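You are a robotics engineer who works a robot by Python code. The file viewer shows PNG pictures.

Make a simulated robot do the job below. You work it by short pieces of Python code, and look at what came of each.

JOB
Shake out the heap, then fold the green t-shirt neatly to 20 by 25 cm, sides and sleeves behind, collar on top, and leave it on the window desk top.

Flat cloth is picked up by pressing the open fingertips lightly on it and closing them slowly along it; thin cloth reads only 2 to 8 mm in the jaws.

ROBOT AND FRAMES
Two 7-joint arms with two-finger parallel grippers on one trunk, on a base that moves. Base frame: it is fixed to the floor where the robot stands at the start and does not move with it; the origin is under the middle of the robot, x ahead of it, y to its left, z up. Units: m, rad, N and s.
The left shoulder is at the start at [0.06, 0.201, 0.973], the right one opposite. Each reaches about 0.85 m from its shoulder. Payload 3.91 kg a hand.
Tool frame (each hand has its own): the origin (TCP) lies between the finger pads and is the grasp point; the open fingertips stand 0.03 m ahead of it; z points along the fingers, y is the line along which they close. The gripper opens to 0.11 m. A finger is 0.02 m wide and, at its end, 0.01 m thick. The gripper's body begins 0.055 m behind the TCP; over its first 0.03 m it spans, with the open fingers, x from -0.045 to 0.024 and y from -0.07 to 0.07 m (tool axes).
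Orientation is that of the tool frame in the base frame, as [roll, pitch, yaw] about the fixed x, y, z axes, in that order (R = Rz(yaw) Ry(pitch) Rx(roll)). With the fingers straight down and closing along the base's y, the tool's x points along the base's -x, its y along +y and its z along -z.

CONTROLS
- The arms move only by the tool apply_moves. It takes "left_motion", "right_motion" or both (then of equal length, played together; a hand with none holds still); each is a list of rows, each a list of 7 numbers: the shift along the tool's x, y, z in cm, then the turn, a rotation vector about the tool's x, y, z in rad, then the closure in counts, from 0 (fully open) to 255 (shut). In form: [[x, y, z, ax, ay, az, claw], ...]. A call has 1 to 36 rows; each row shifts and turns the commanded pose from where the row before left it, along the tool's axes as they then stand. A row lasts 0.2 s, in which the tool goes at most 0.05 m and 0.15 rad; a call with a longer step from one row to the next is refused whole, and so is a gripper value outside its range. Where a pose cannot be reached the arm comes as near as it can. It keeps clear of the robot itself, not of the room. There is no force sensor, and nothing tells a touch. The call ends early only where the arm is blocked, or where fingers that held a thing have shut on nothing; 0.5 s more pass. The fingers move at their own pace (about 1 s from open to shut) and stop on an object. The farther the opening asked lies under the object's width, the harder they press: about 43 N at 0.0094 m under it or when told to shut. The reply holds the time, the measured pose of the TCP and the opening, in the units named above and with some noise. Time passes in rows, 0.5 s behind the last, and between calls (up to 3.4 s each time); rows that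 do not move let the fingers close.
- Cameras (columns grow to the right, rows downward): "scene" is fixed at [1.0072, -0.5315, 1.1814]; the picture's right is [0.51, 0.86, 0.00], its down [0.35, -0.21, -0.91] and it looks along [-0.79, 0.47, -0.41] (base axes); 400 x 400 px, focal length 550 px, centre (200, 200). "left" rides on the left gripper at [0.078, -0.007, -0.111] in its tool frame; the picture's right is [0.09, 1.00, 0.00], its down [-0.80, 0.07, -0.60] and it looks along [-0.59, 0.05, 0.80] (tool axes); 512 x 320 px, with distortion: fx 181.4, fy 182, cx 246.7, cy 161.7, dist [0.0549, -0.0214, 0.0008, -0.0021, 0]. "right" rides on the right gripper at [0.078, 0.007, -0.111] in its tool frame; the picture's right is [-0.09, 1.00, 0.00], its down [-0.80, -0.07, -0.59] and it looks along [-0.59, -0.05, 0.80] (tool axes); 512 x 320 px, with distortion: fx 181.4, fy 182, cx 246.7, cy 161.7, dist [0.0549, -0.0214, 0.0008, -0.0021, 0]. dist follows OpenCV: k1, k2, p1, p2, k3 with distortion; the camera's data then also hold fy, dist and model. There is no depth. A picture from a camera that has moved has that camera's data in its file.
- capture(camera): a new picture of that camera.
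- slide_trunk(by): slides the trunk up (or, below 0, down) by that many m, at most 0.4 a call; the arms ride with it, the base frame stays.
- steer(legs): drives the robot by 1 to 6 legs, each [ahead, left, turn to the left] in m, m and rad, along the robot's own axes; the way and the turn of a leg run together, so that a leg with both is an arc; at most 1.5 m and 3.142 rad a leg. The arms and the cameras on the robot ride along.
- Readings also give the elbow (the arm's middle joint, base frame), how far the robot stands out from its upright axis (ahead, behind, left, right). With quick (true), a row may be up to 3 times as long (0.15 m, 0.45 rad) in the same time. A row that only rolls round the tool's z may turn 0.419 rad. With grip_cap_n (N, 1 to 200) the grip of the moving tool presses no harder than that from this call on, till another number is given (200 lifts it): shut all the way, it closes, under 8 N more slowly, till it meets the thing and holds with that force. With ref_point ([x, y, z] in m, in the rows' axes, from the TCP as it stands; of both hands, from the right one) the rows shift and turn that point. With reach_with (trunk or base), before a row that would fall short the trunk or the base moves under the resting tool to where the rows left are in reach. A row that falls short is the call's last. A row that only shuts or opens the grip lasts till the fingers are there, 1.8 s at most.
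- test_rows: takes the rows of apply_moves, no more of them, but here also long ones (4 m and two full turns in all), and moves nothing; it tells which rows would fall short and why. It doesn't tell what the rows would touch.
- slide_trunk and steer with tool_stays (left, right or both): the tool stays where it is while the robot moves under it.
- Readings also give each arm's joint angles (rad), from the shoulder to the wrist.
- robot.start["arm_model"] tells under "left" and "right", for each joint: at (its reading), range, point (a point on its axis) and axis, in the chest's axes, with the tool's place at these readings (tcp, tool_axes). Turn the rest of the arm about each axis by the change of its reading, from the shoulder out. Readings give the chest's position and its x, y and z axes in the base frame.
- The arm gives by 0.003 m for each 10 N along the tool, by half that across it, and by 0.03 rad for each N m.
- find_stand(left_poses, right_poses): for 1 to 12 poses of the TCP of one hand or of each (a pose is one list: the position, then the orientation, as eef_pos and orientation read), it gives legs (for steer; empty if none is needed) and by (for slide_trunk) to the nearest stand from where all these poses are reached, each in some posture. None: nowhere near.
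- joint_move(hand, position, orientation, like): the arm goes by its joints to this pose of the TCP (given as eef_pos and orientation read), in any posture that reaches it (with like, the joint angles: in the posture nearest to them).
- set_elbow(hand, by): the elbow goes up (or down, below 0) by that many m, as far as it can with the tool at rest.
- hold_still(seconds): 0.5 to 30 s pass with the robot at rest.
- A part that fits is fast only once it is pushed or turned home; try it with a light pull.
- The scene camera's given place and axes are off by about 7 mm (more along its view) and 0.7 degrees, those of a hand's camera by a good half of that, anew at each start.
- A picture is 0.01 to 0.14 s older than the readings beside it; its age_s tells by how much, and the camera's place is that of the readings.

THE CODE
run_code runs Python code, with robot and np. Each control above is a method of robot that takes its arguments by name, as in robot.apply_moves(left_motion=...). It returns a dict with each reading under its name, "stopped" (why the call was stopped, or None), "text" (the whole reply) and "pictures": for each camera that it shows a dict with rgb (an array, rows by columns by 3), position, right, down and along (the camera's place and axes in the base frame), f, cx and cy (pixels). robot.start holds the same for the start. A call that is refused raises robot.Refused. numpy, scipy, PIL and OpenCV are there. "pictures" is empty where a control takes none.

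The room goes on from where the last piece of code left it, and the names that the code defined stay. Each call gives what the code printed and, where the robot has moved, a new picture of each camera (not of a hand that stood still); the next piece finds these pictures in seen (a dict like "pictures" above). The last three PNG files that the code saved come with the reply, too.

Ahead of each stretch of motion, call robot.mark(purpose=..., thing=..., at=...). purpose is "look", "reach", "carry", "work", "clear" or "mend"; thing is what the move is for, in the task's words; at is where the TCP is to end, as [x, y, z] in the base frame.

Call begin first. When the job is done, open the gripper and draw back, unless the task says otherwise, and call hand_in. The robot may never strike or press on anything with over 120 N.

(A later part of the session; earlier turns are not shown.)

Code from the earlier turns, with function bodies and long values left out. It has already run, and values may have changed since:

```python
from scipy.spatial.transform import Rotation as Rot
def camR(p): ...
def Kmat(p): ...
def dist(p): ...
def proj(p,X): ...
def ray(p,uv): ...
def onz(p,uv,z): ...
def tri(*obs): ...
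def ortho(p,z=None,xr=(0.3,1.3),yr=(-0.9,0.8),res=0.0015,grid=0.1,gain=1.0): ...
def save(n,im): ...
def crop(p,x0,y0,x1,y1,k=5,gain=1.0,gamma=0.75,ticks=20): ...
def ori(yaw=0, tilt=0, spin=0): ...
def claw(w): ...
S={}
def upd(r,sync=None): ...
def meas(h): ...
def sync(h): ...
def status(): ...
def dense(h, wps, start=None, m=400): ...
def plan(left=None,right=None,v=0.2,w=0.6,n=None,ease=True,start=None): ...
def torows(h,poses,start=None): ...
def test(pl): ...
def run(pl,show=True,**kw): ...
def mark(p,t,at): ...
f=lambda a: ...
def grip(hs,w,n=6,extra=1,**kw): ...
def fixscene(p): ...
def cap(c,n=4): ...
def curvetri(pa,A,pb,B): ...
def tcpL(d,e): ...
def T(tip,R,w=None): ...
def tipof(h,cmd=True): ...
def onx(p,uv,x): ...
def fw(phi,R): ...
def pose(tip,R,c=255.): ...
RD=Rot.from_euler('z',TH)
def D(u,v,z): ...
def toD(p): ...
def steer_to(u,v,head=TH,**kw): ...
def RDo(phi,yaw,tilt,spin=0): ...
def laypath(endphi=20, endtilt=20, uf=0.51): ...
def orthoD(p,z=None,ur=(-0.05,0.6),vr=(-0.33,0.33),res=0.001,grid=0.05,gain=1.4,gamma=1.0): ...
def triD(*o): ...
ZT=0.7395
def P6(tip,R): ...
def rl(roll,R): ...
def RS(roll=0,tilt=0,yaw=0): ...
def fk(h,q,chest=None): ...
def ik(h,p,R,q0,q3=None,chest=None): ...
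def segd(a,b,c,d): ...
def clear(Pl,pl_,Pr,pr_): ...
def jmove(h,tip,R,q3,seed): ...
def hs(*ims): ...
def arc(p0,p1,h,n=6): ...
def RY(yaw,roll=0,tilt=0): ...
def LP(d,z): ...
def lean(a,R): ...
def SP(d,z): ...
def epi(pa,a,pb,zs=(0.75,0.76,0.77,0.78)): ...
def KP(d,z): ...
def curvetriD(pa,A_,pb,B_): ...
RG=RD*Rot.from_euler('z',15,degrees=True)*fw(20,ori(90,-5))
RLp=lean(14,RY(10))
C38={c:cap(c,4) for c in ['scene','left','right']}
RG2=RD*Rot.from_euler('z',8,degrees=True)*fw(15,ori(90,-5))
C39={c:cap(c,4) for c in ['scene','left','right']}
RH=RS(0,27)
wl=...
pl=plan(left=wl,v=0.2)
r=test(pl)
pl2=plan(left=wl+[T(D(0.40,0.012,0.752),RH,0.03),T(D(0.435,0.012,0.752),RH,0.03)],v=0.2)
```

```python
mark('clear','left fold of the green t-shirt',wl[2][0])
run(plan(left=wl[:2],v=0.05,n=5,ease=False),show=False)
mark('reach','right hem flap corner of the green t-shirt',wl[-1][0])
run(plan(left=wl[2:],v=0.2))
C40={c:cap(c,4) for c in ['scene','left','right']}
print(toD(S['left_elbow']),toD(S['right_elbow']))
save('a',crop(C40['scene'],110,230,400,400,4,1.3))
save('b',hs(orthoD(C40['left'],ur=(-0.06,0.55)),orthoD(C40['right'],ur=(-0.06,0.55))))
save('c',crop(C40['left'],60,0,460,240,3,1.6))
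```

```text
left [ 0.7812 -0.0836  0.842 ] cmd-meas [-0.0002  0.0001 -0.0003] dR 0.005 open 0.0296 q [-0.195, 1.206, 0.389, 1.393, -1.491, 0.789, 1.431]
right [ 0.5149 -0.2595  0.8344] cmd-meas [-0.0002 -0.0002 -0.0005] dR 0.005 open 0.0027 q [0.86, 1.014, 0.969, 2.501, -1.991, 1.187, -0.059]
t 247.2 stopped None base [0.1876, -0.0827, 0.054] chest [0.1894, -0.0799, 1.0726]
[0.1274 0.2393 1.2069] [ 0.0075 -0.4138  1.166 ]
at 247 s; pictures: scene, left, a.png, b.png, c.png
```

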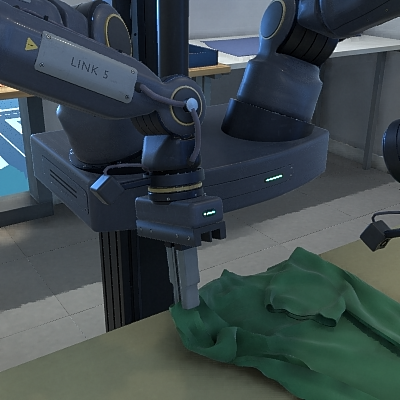

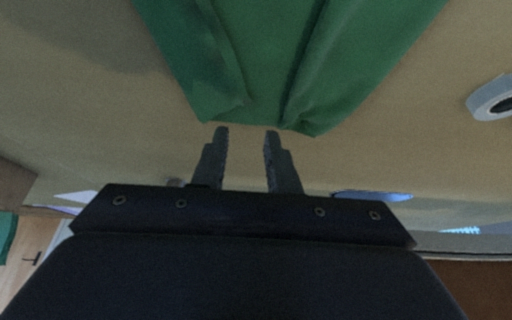

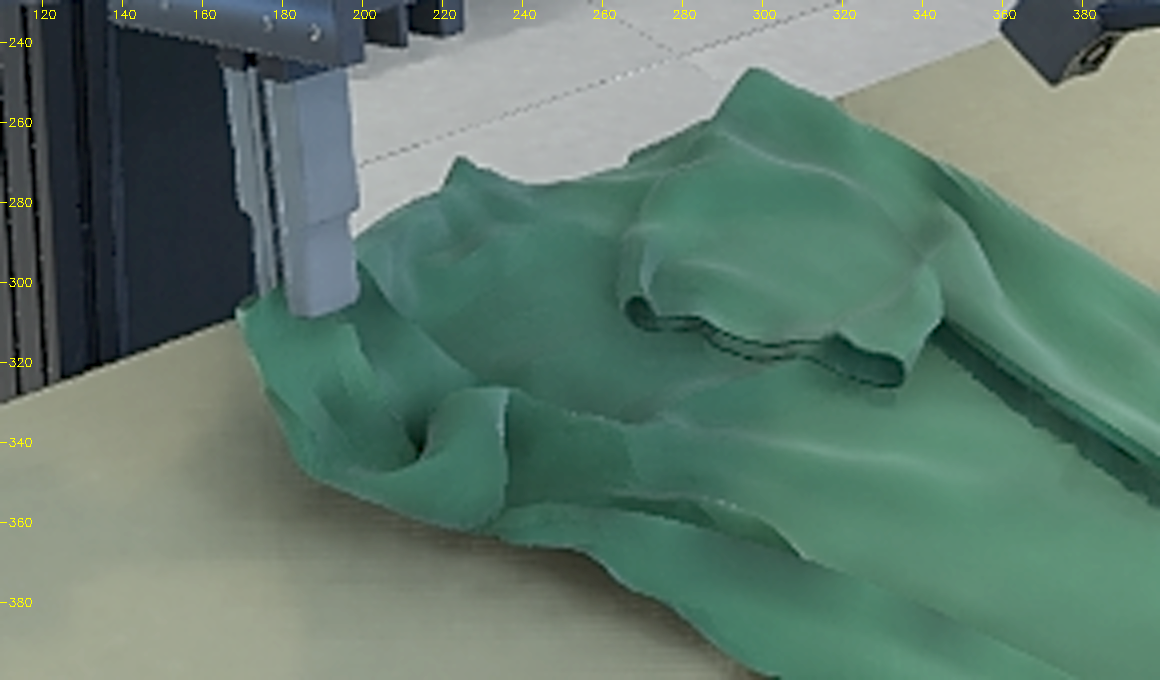

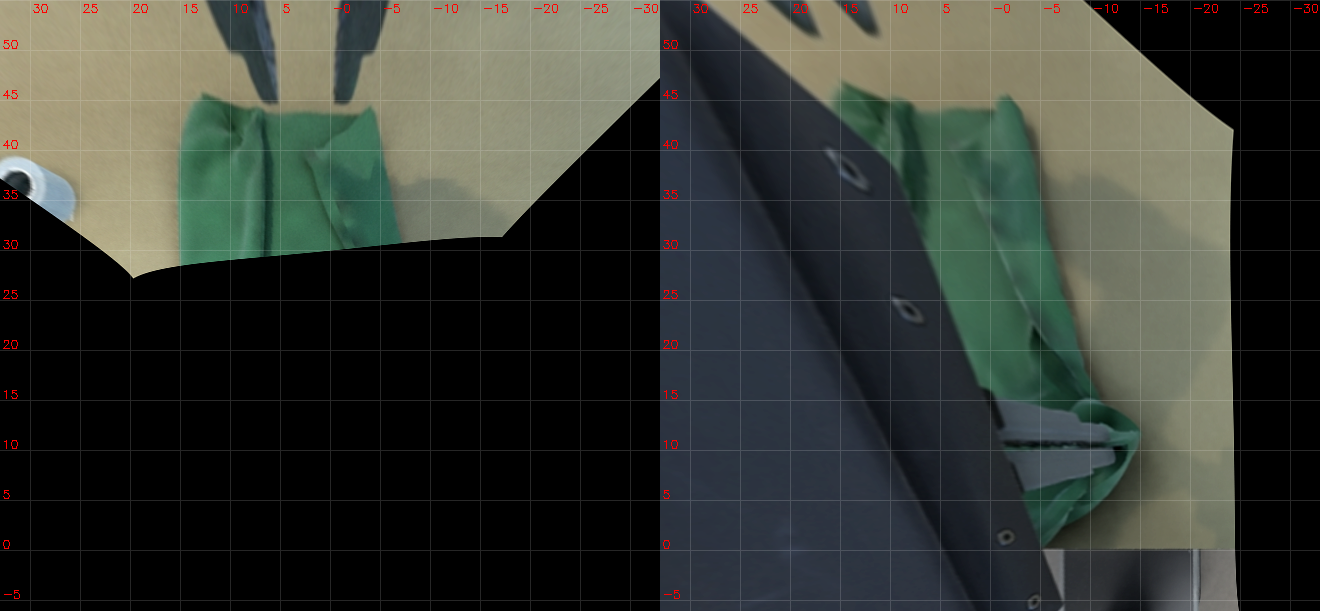

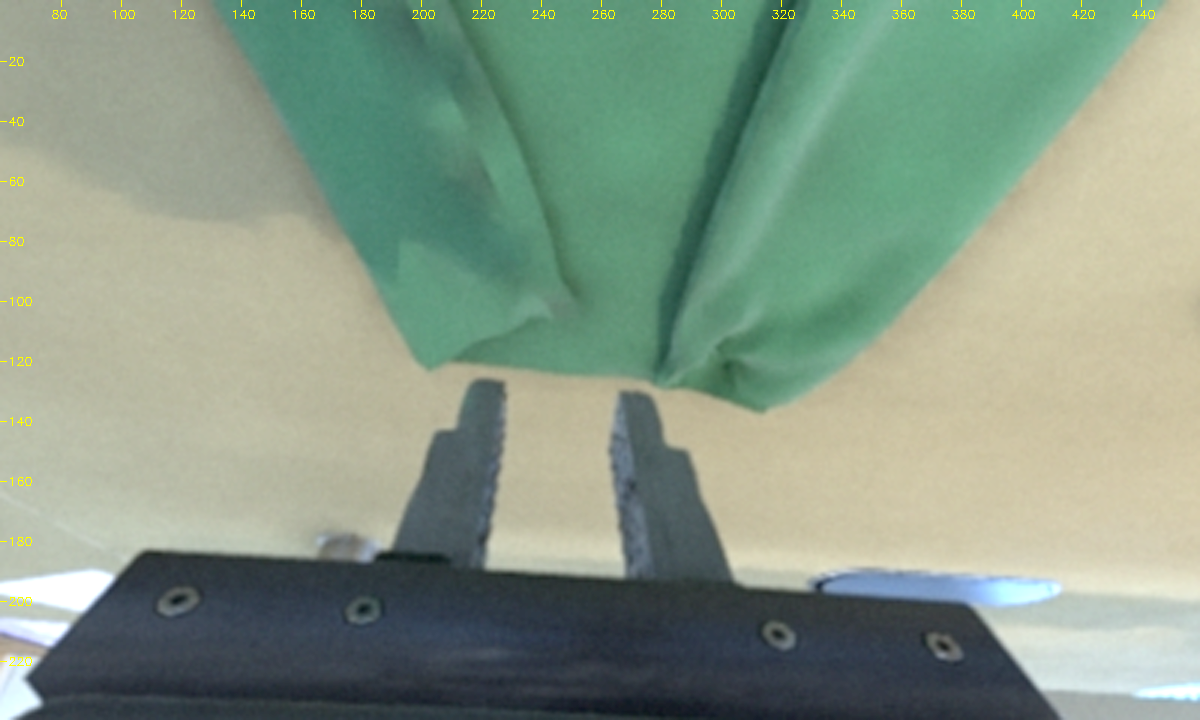

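```python
Rr=lambda yaw,phi=12,tilt=-5: RD*Rot.from_euler('z',yaw-90,degrees=True)*fw(phi,ori(90,tilt))
wl=[T(D(0.387,0.014,0.772),RH,0.03),T(D(0.393,0.014,0.7485),RH,0.03)]
mark('reach','right hem flap corner of the green t-shirt',wl[-1][0])
run(plan(left=wl,v=0.1),show=False)
Cx=cap('left',2)
run(plan(left=[T(D(0.393,0.015,0.7485),RH,0.0)],n=7,ease=False),show=False); grip(['left'],0.0,n=1,extra=0)
C41={c:cap(c,4) for c in ['left','right']}
save('a',hs(crop(Cx,150,30,350,200,3,1.6),crop(C41['left'],150,30,350,200,3,1.6)))
save('b',crop(C41['right'],40,110,200,230,6,1.6))
```

```text
left [ 0.8098 -0.0877  0.7754] cmd-meas [-0.0005  0.0006 -0.0002] dR 0.006 open 0.0023 q [-0.178, 1.395, 0.361, 1.197, -1.525, 0.74, 1.382]
right [ 0.515  -0.2596  0.8343] cmd-meas [-0.0003 -0.0001 -0.0004] dR 0.004 open 0.0027 q [0.86, 1.012, 0.972, 2.501, -1.986, 1.187, -0.059]
t 256.8 stopped None base [0.1877, -0.0827, 0.054] chest [0.1894, -0.08, 1.0719]
at 257 s; pictures: scene, left, a.png, b.png
```

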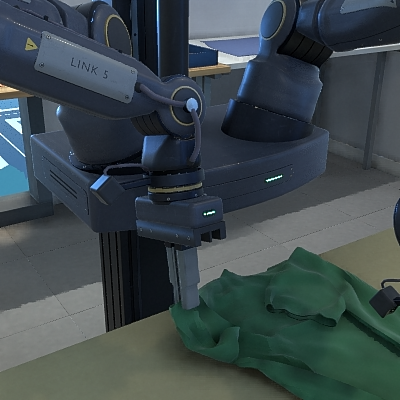

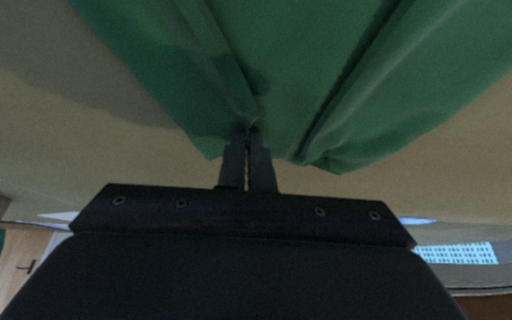

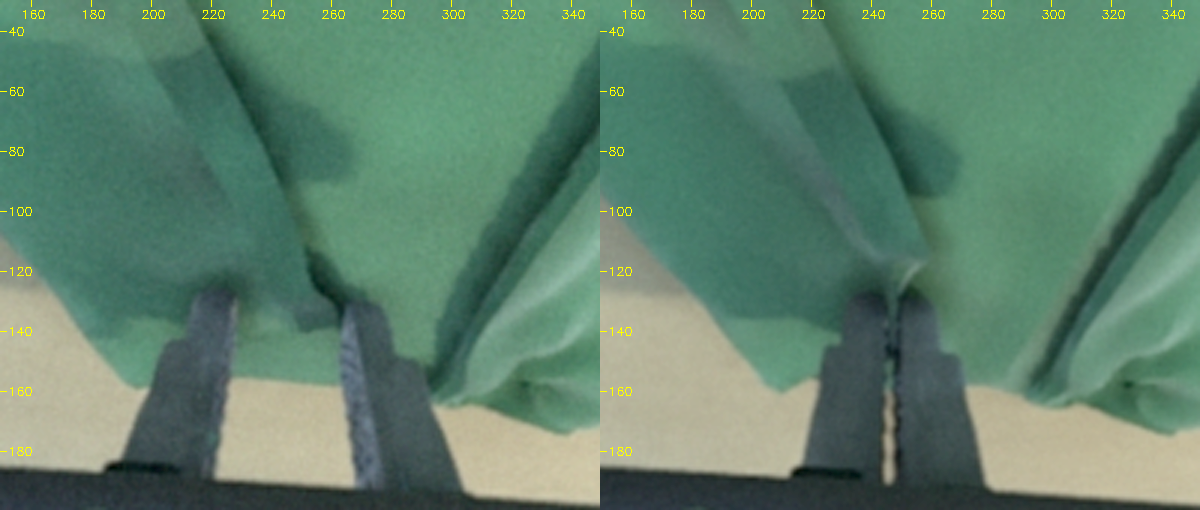

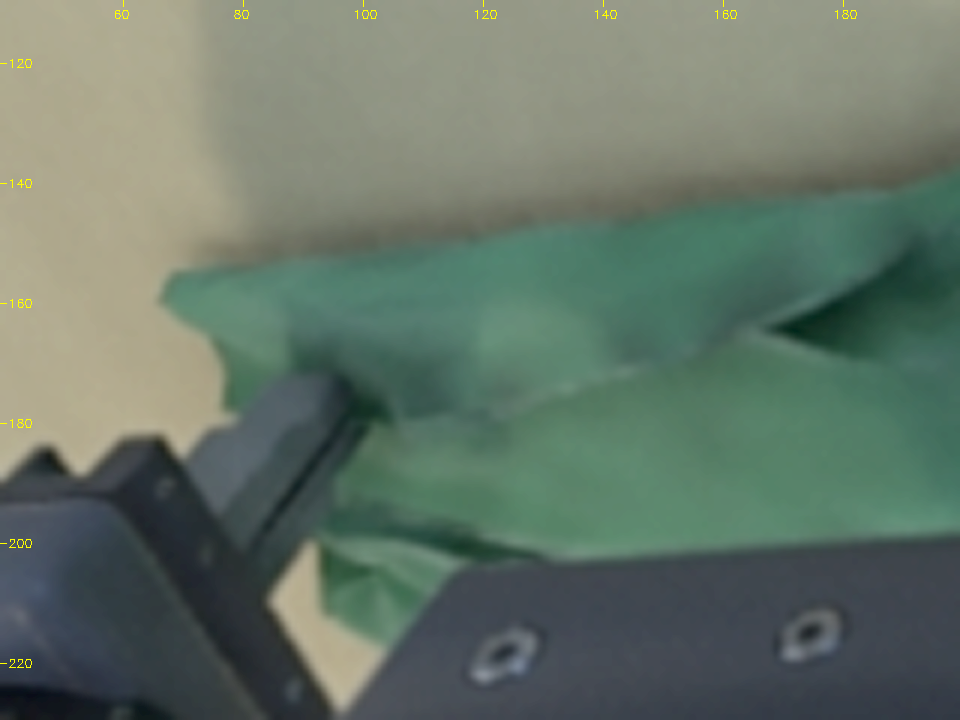

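```python
wr=[T(D(0.088,-0.095,0.848),Rr(88,14)),T(D(0.091,-0.025,0.864),Rr(75,12)),T(D(0.093,0.04,0.843),Rr(63,10))]
wl=[T(D(0.402,0.010,0.765),RH),T(D(0.416,0.004,0.772),RH),T(D(0.428,0.0,0.770),RH)]
pl=plan(left=wl,right=wr,v=0.12)
r=test(pl)
r2=test(plan(left=wl+[T(D(0.43,0.0,0.76),RH),T(D(0.432,0.0,0.752),RH)],right=wr+[T(D(0.094,0.08,0.80),Rr(57,10)),T(D(0.094,0.097,0.762),Rr(55,10))],v=0.12))
if 'every row' in r['text'] and 'every row' in r2['text']:
    mark('work','fold right side and sleeve of the green t-shirt behind',T(D(0.094,0.097,0.762),Rr(55,10))[0])
    run(pl)
C42={c:cap(c,4) for c in ['scene','left','right']}
save('a',crop(C42['scene'],150,200,400,400,4,1.3))
save('b',hs(orthoD(C42['left'],ur=(-0.06,0.55)),orthoD(C42['right'],ur=(-0.06,0.55))))
save('c',crop(C42['right'],0,0,400,240,3,1.6))
```

```text
every row is in reach
every row is in reach
left [ 0.8452 -0.1002  0.7963] cmd-meas [-0.0003 -0.0003  0.0004] dR 0.004 open 0.0023 q [-0.195, 1.442, 0.419, 1.011, -1.422, 0.801, 1.199]
right [ 0.5184 -0.0708  0.8727] cmd-meas [-0.     -0.0003 -0.0003] dR 0.002 open 0.0027 q [0.101, 1.262, 1.038, 2.068, -1.496, 1.487, 0.749]
t 259.3 stopped None base [0.1877, -0.0827, 0.054] chest [0.1898, -0.0792, 1.0721]
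at 259 s; pictures: scene, right, left, a.png, b.png, c.png
```

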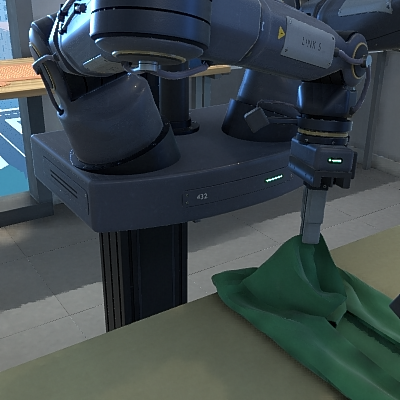

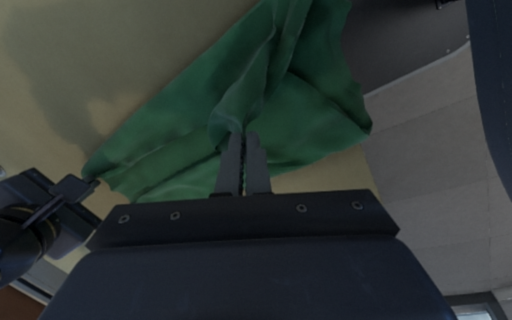

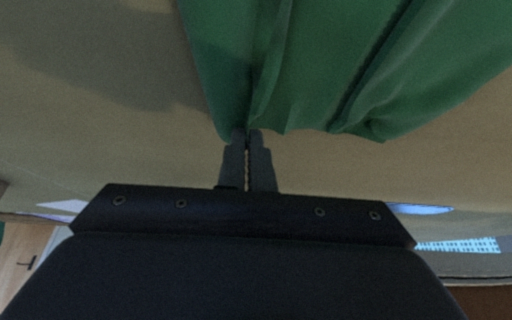

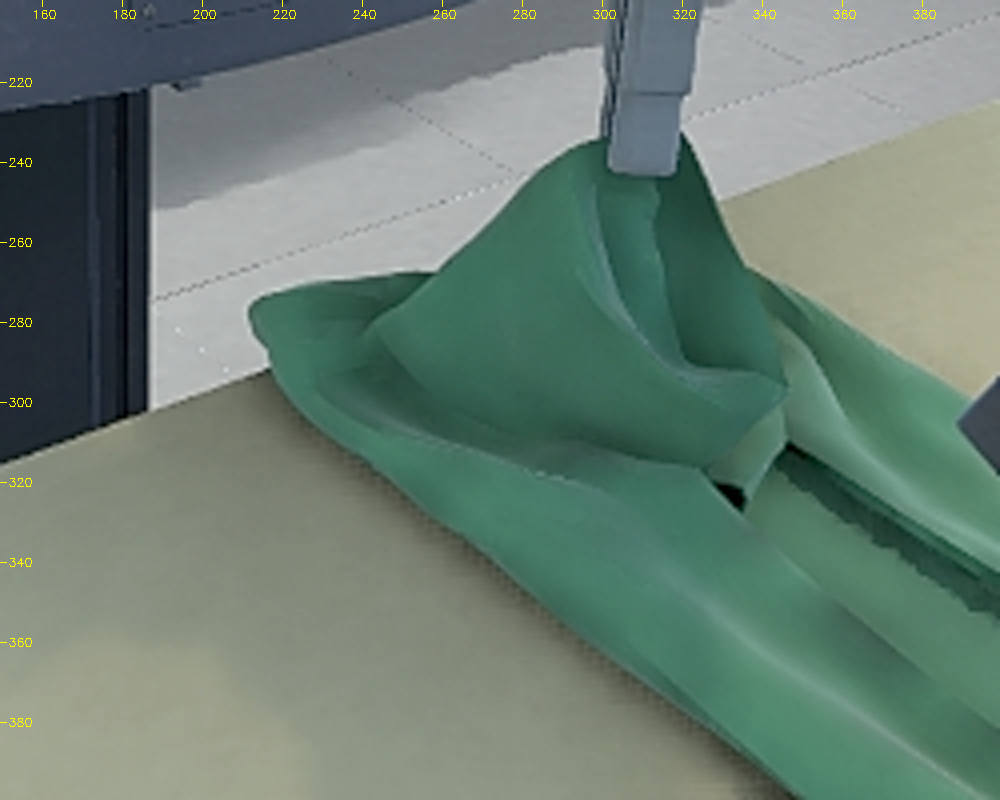

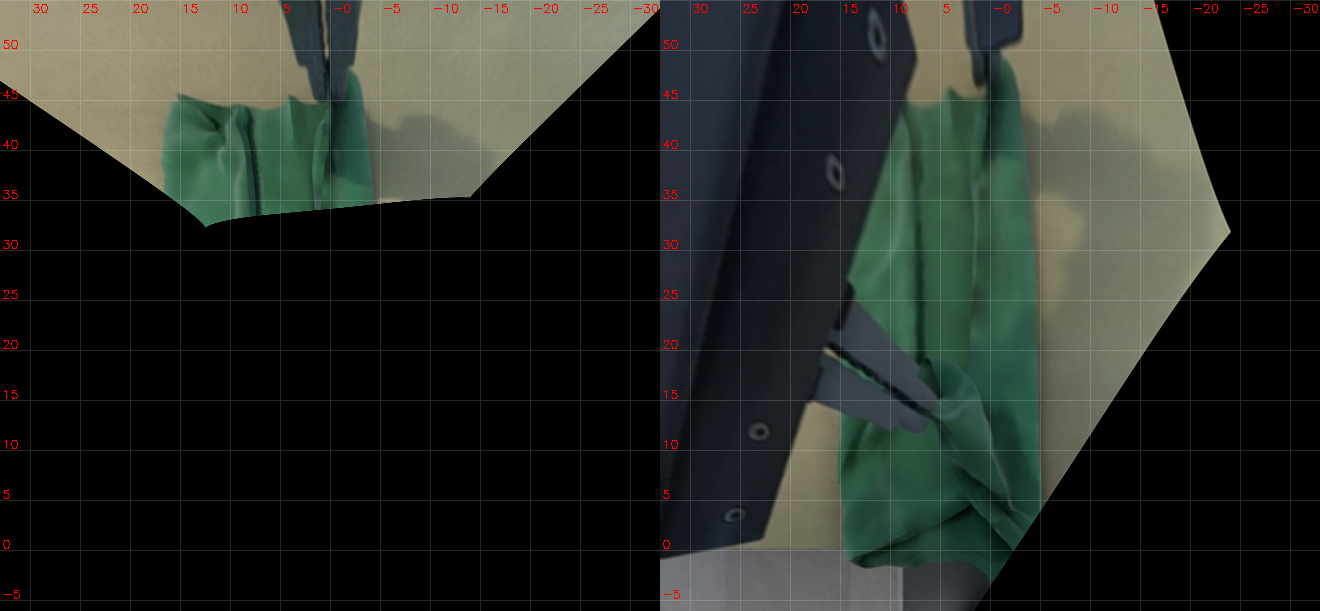

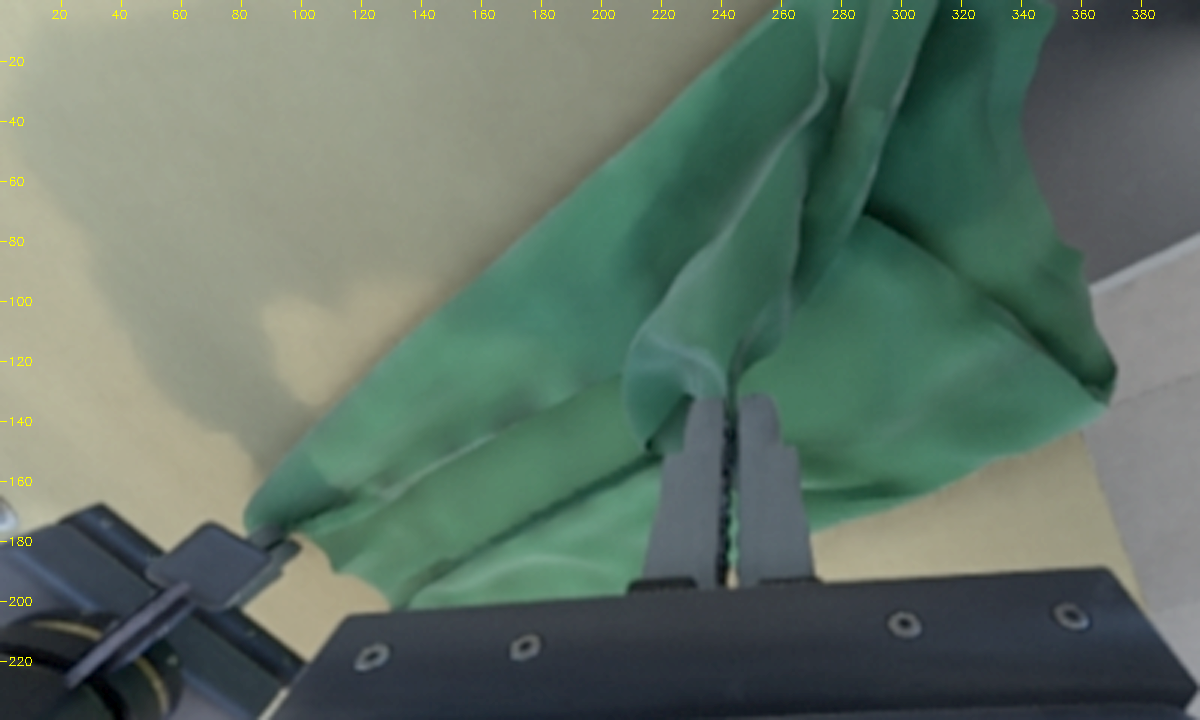

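```python
print(triD((C42['scene'],(243,280)),(C42['right'],(275,28))))
print(triD((C42['scene'],(345,297)),(C42['right'],(216,149))))
for uv in [(212,277),(217,292),(226,303),(243,316),(270,338),(300,365),(340,397)]:
    print(uv,toD(onz(C42['scene'],uv,ZT+0.005)).round(3))
for uv in [(257,0),(220,32),(180,71),(140,111),(100,147),(82,170)]:
    print(uv,toD(onz(C42['right'],uv,ZT+0.005)).round(3),toD(onz(C42['right'],uv,ZT+0.012)).round(3))
save('a',crop(C42['right'],190,0,380,170,6,1.7))
save('b',crop(C42['scene'],200,220,360,350,7,1.5))
```

```text
(array([ 0.0378, -0.0225,  0.7727]), [array([1.5, 0.2]), array([ 0.5, -2.9])])
(array([0.1597, 0.0492, 0.7877]), [array([ 2.2, -1.1]), array([ 0.1, -2.4])])
(212, 277) [-0.032 -0.029  0.744]
(217, 292) [ 0.006 -0.047  0.744]
(226, 303) [ 0.035 -0.052  0.744]
(243, 316) [ 0.073 -0.051  0.744]
(270, 338) [ 0.129 -0.051  0.744]
(300, 365) [ 0.188 -0.055  0.744]
(340, 397) [ 0.251 -0.054  0.744]
(257, 0) [ 0.045 -0.053  0.744] [ 0.044 -0.051  0.752]
(220, 32) [ 0.093 -0.053  0.744] [ 0.091 -0.052  0.752]
(180, 71) [ 0.163 -0.049  0.744] [ 0.159 -0.048  0.752]
(140, 111) [ 0.258 -0.042  0.744] [ 0.251 -0.041  0.752]
(100, 147) [ 0.383 -0.036  0.744] [ 0.373 -0.035  0.752]
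(82, 170) [ 0.472 -0.023  0.744] [ 0.46  -0.022  0.752]
at 259 s; pictures: a.png, b.png
```

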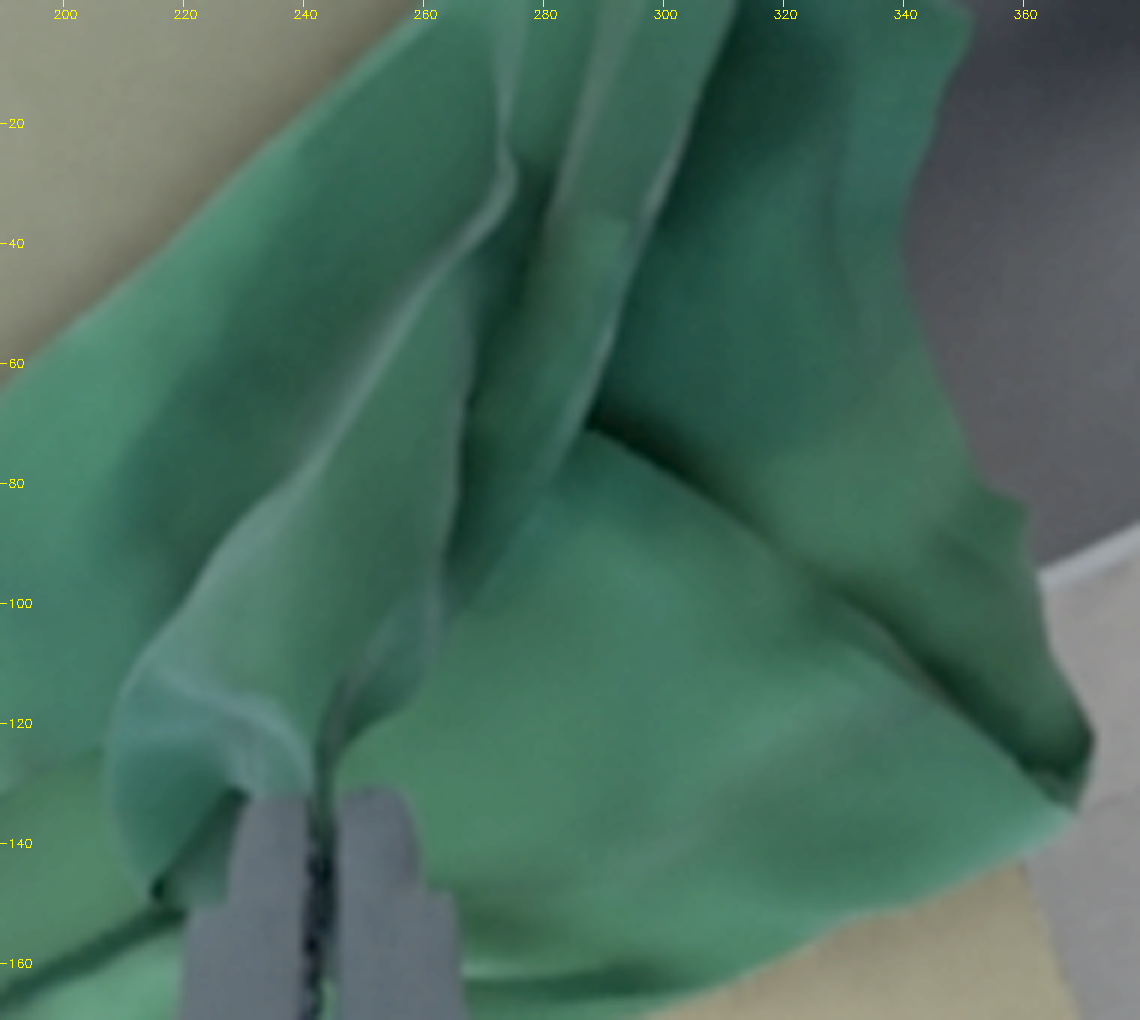

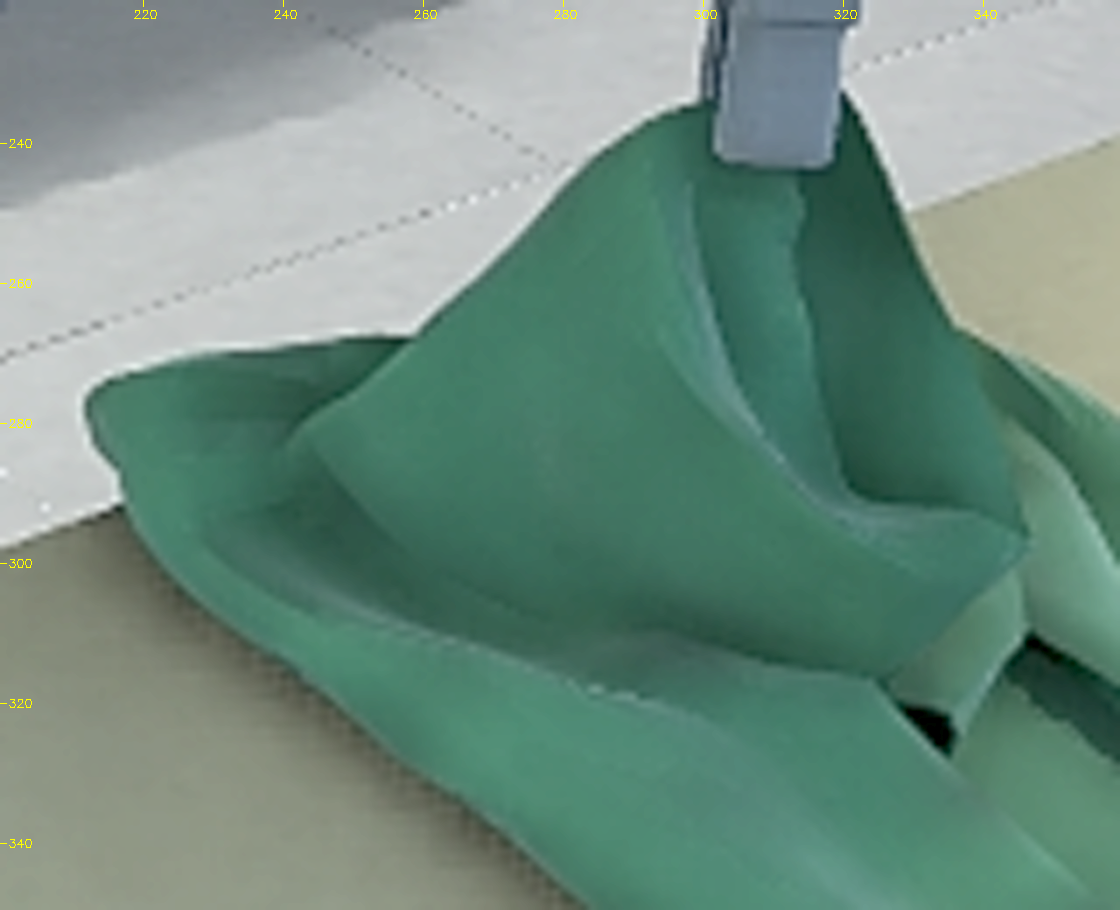

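```python
wr=[T(D(0.091,0.073,0.803),Rr(57,10)),T(D(0.089,0.089,0.762),Rr(55,10))]
wl=[T(D(0.426,-0.002,0.761),RH),T(D(0.424,-0.004,0.7525),RH)]
pl=plan(left=wl,right=wr,v=0.1)
r=test(pl)
if 'every row' in r['text']:
    run(pl)
C43={c:cap(c,4) for c in ['scene','left','right']}
save('a',crop(C43['scene'],180,220,400,400,5,1.4))
save('b',hs(orthoD(C43['left'],ur=(-0.06,0.55)),orthoD(C43['right'],ur=(-0.06,0.55))))
save('c',crop(C43['right'],0,0,460,240,3,1.6))
```

```text
every row is in reach
left [ 0.8413 -0.1041  0.7795] cmd-meas [-0.0002 -0.0006 -0.0003] dR 0.004 open 0.0023 q [-0.202, 1.473, 0.398, 1.002, -1.44, 0.778, 1.23]
right [ 0.5129 -0.0217  0.7911] cmd-meas [-0.0002 -0.0002  0.0003] dR 0.002 open 0.0027 q [-0.019, 1.496, 0.88, 1.895, -1.644, 1.415, 0.942]
t 261.3 stopped None base [0.1877, -0.0827, 0.054] chest [0.1899, -0.0791, 1.0731]
at 261 s; pictures: scene, right, left, a.png, b.png, c.png
```

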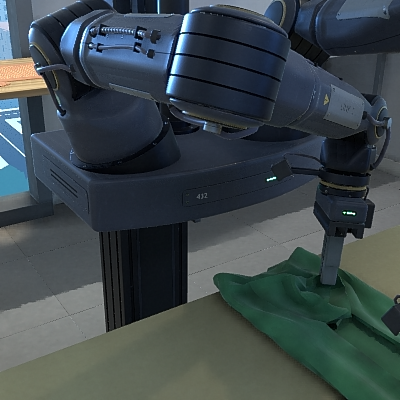

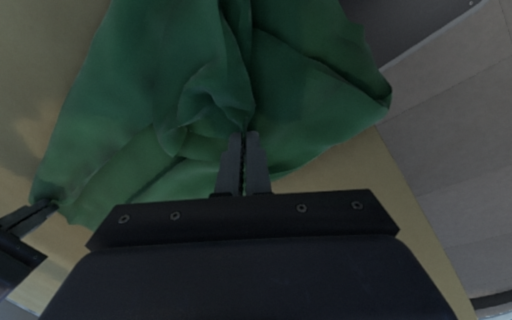

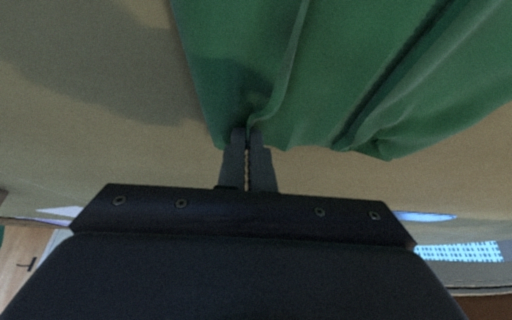

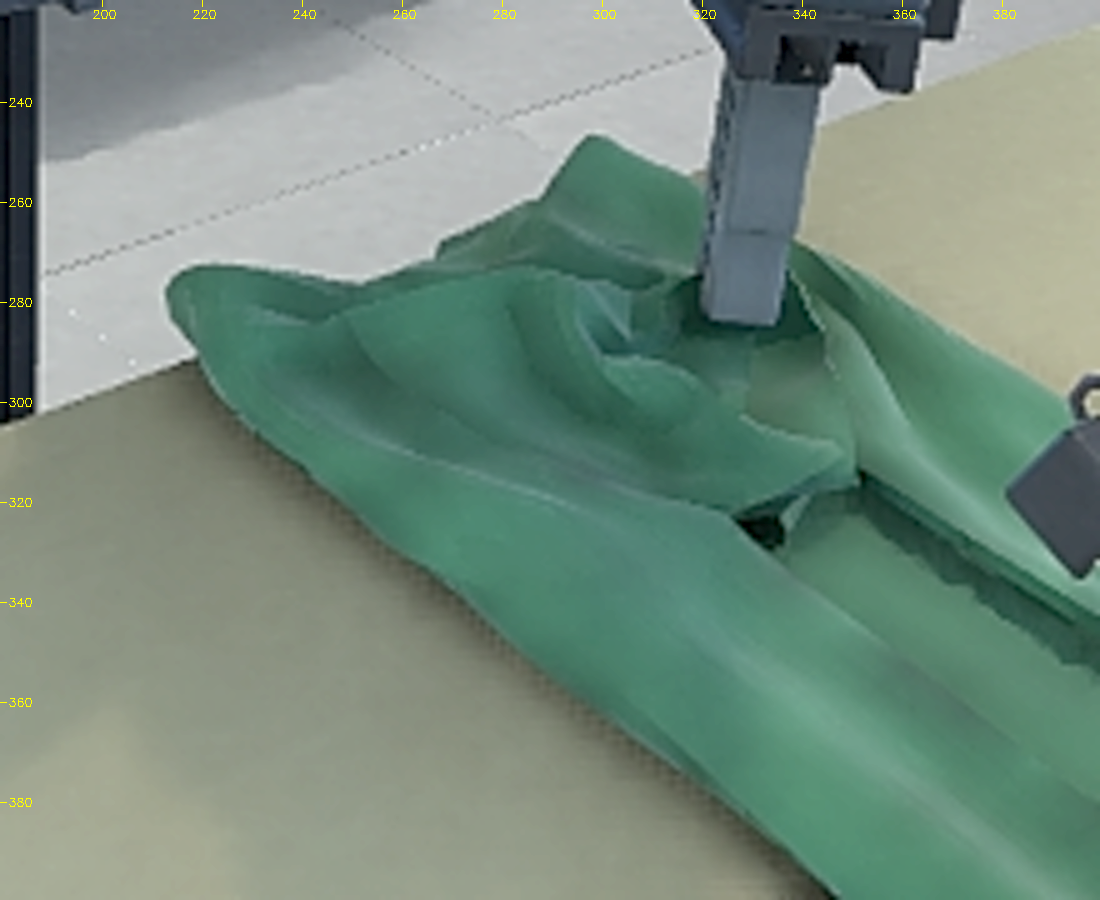

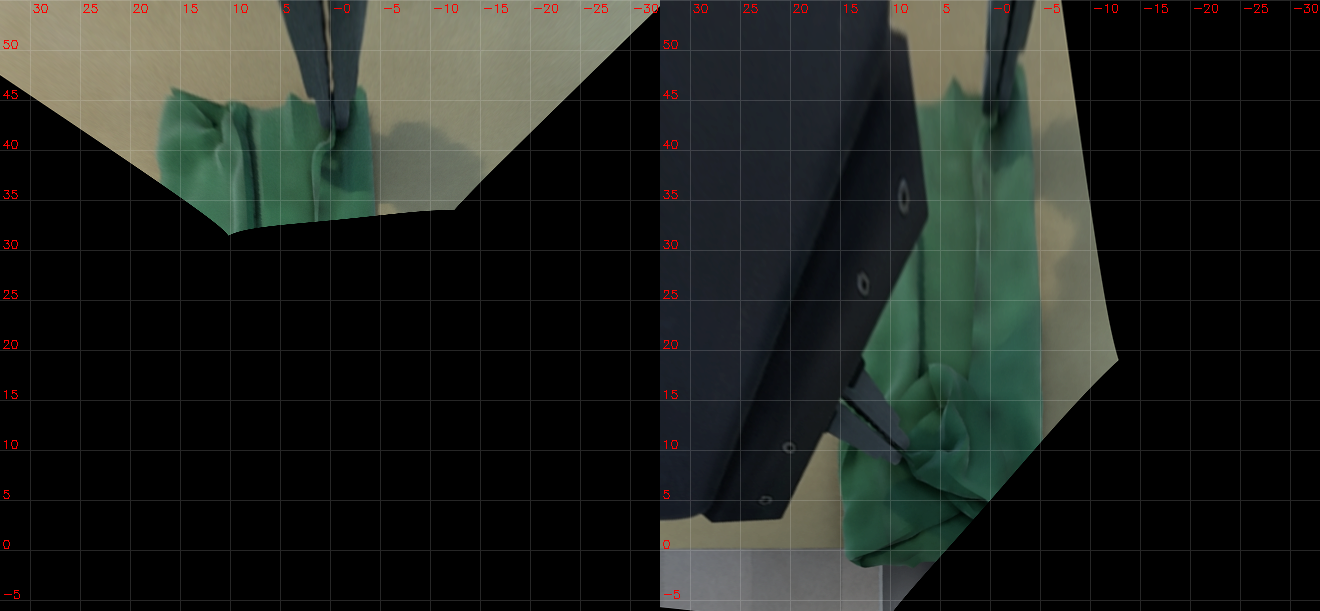

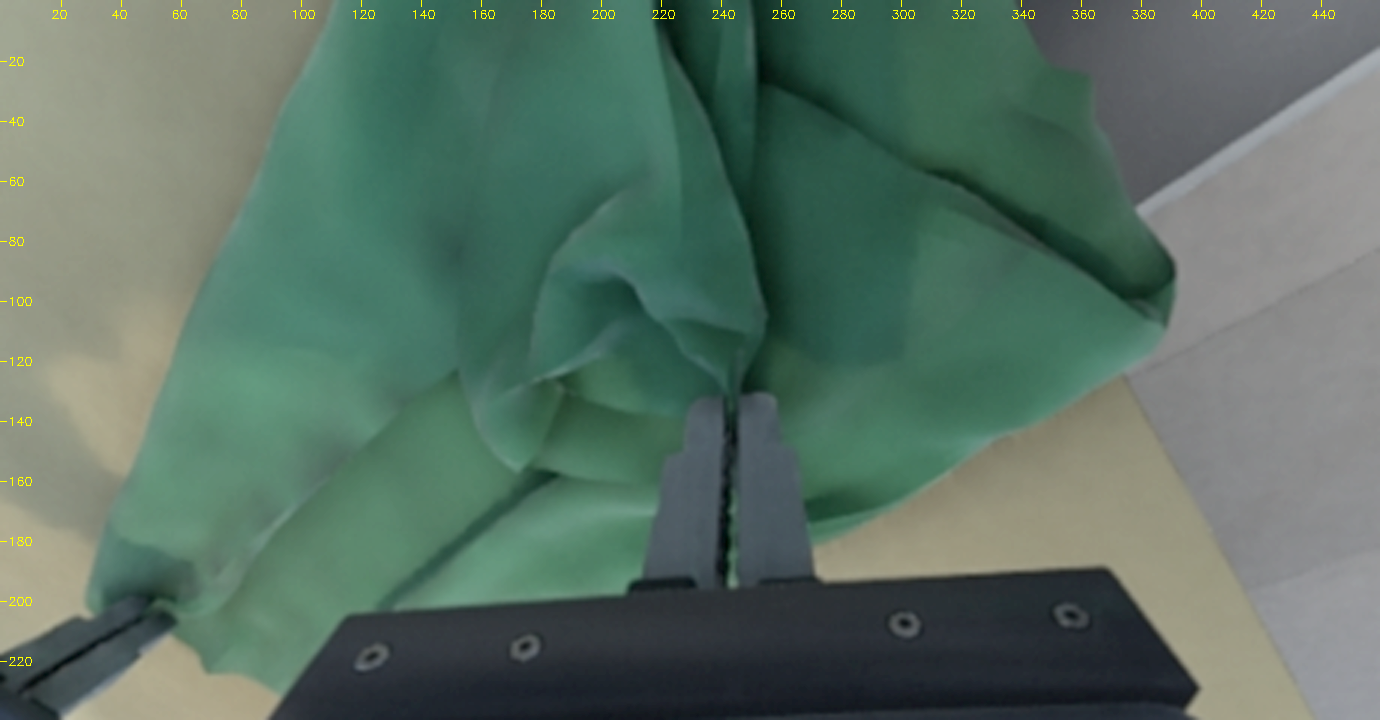

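```python
mark('clear','right side and sleeve of the green t-shirt',T(D(0.12,0.085,0.83),Rr(45,10))[0])
wl=[T(D(0.424,-0.003,0.7535),RH,0.018),T(D(0.424,0.014,0.758),RH,0.02)]
wr=[T(D(0.090,0.090,0.763),Rr(55,10),0.016),T(D(0.097,0.100,0.772),Rr(55,10),0.02)]
run(plan(left=wl,right=wr,v=0.05,n=5,ease=False),show=False)
RHL=RS(-8,24); RHR=RS(8,24)
wl=[T(D(0.418,0.03,0.79),RH,0.024),T(D(0.40,0.13,0.825),RHL,0.035)]
wr=[T(D(0.102,0.098,0.805),Rr(54,10),0.022),T(D(0.15,0.06,0.86),Rr(35,10),0.03)]
pl=plan(left=wl,right=wr,v=0.15)
r=test(pl)
if 'every row' in r['text']:
    run(pl)
C44={c:cap(c,4) for c in ['scene','left','right']}
save('a',crop(C44['scene'],180,220,400,400,5,1.4))
save('b',hs(orthoD(C44['left'],ur=(-0.06,0.55)),orthoD(C44['right'],ur=(-0.06,0.55))))
save('c',crop(C44['right'],60,0,460,240,3,1.6))
```

```text
every row is in reach
left [0.8124 0.0317 0.8518] cmd-meas [-0.0003  0.0002  0.0003] dR 0.007 open 0.0335 q [0.152, 1.101, 0.513, 1.417, -1.349, 0.656, 1.072]
right [ 0.5766 -0.0461  0.8889] cmd-meas [ 0.0003 -0.0012  0.0005] dR 0.003 open 0.0285 q [0.059, 1.276, 1.037, 1.778, -1.379, 1.545, 0.976]
t 265.5 stopped None base [0.1877, -0.0827, 0.054] chest [0.1899, -0.0786, 1.0722]
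at 265 s; pictures: scene, right, left, a.png, b.png, c.png
```

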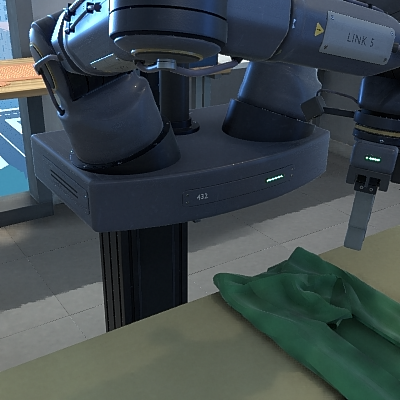

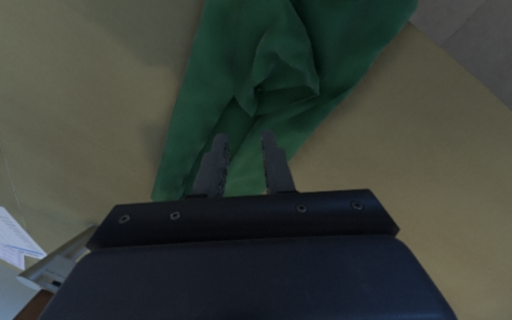

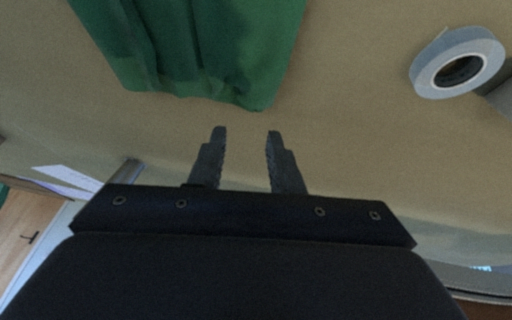

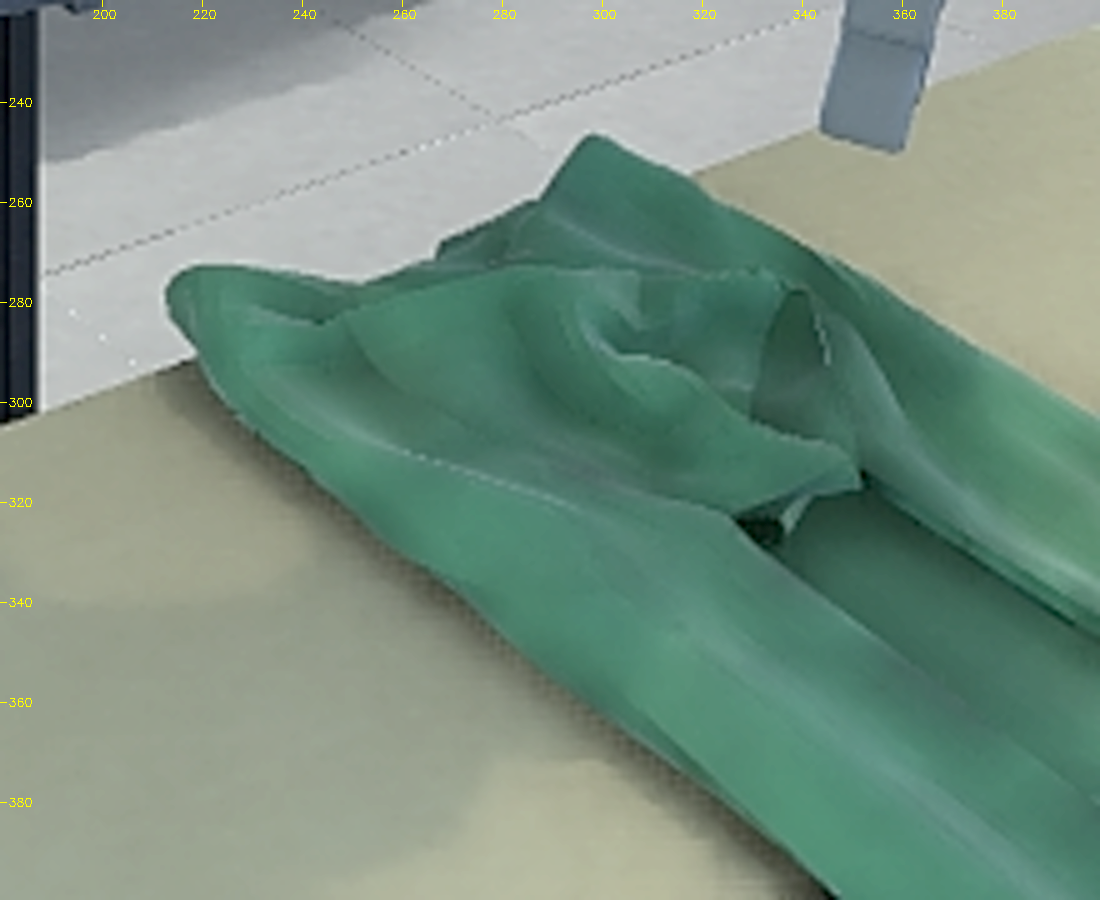

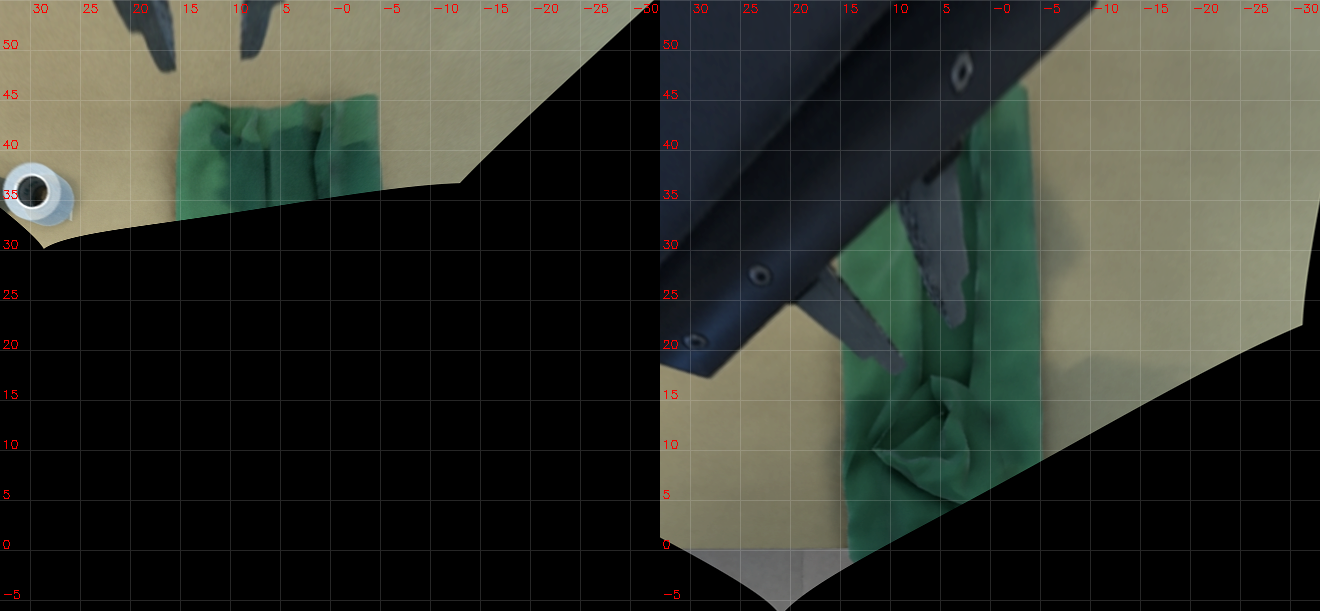

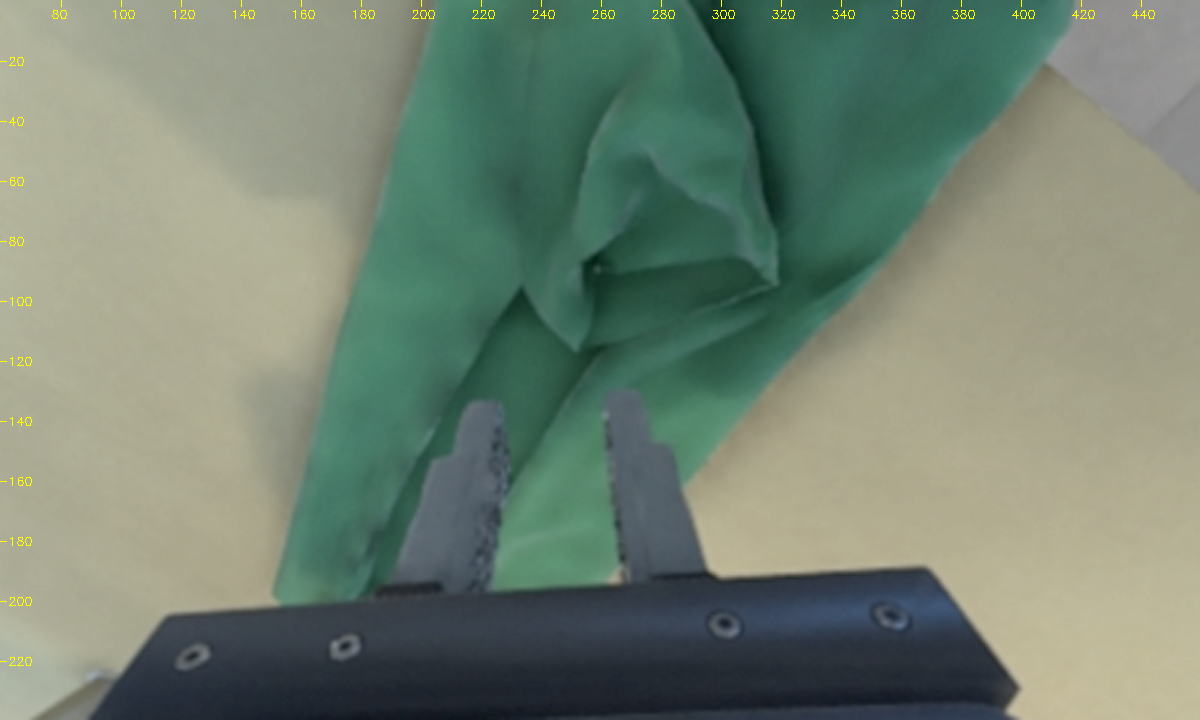

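```python
save('a',crop(C44['right'],210,0,340,130,8,1.9))
save('b',crop(C44['scene'],250,255,370,340,9,1.6))
print(triD((C44['scene'],(351,316)),(C44['right'],(251,116))))
print(triD((C44['scene'],(339,277)),(C44['right'],(318,94))))
print(triD((C44['scene'],(297,282)),(C44['right'],(274,48))))
print(triD((C44['scene'],(326,323)),(C44['right'],(234,95))))
```

```text
(array([0.1671, 0.056 , 0.759 ]), [array([ 1.9, -0.3]), array([-0.4, -1.7])])
(array([0.097 , 0.1088, 0.7646]), [array([ 2.6, -0.4]), array([-0.5, -3.3])])
(array([0.0847, 0.038 , 0.773 ]), [array([2.7, 0.3]), array([-0.6, -4.2])])
(array([0.1567, 0.022 , 0.7549]), [array([ 2., -0.]), array([-0.5, -1.9])])
at 265 s; pictures: a.png, b.png
```

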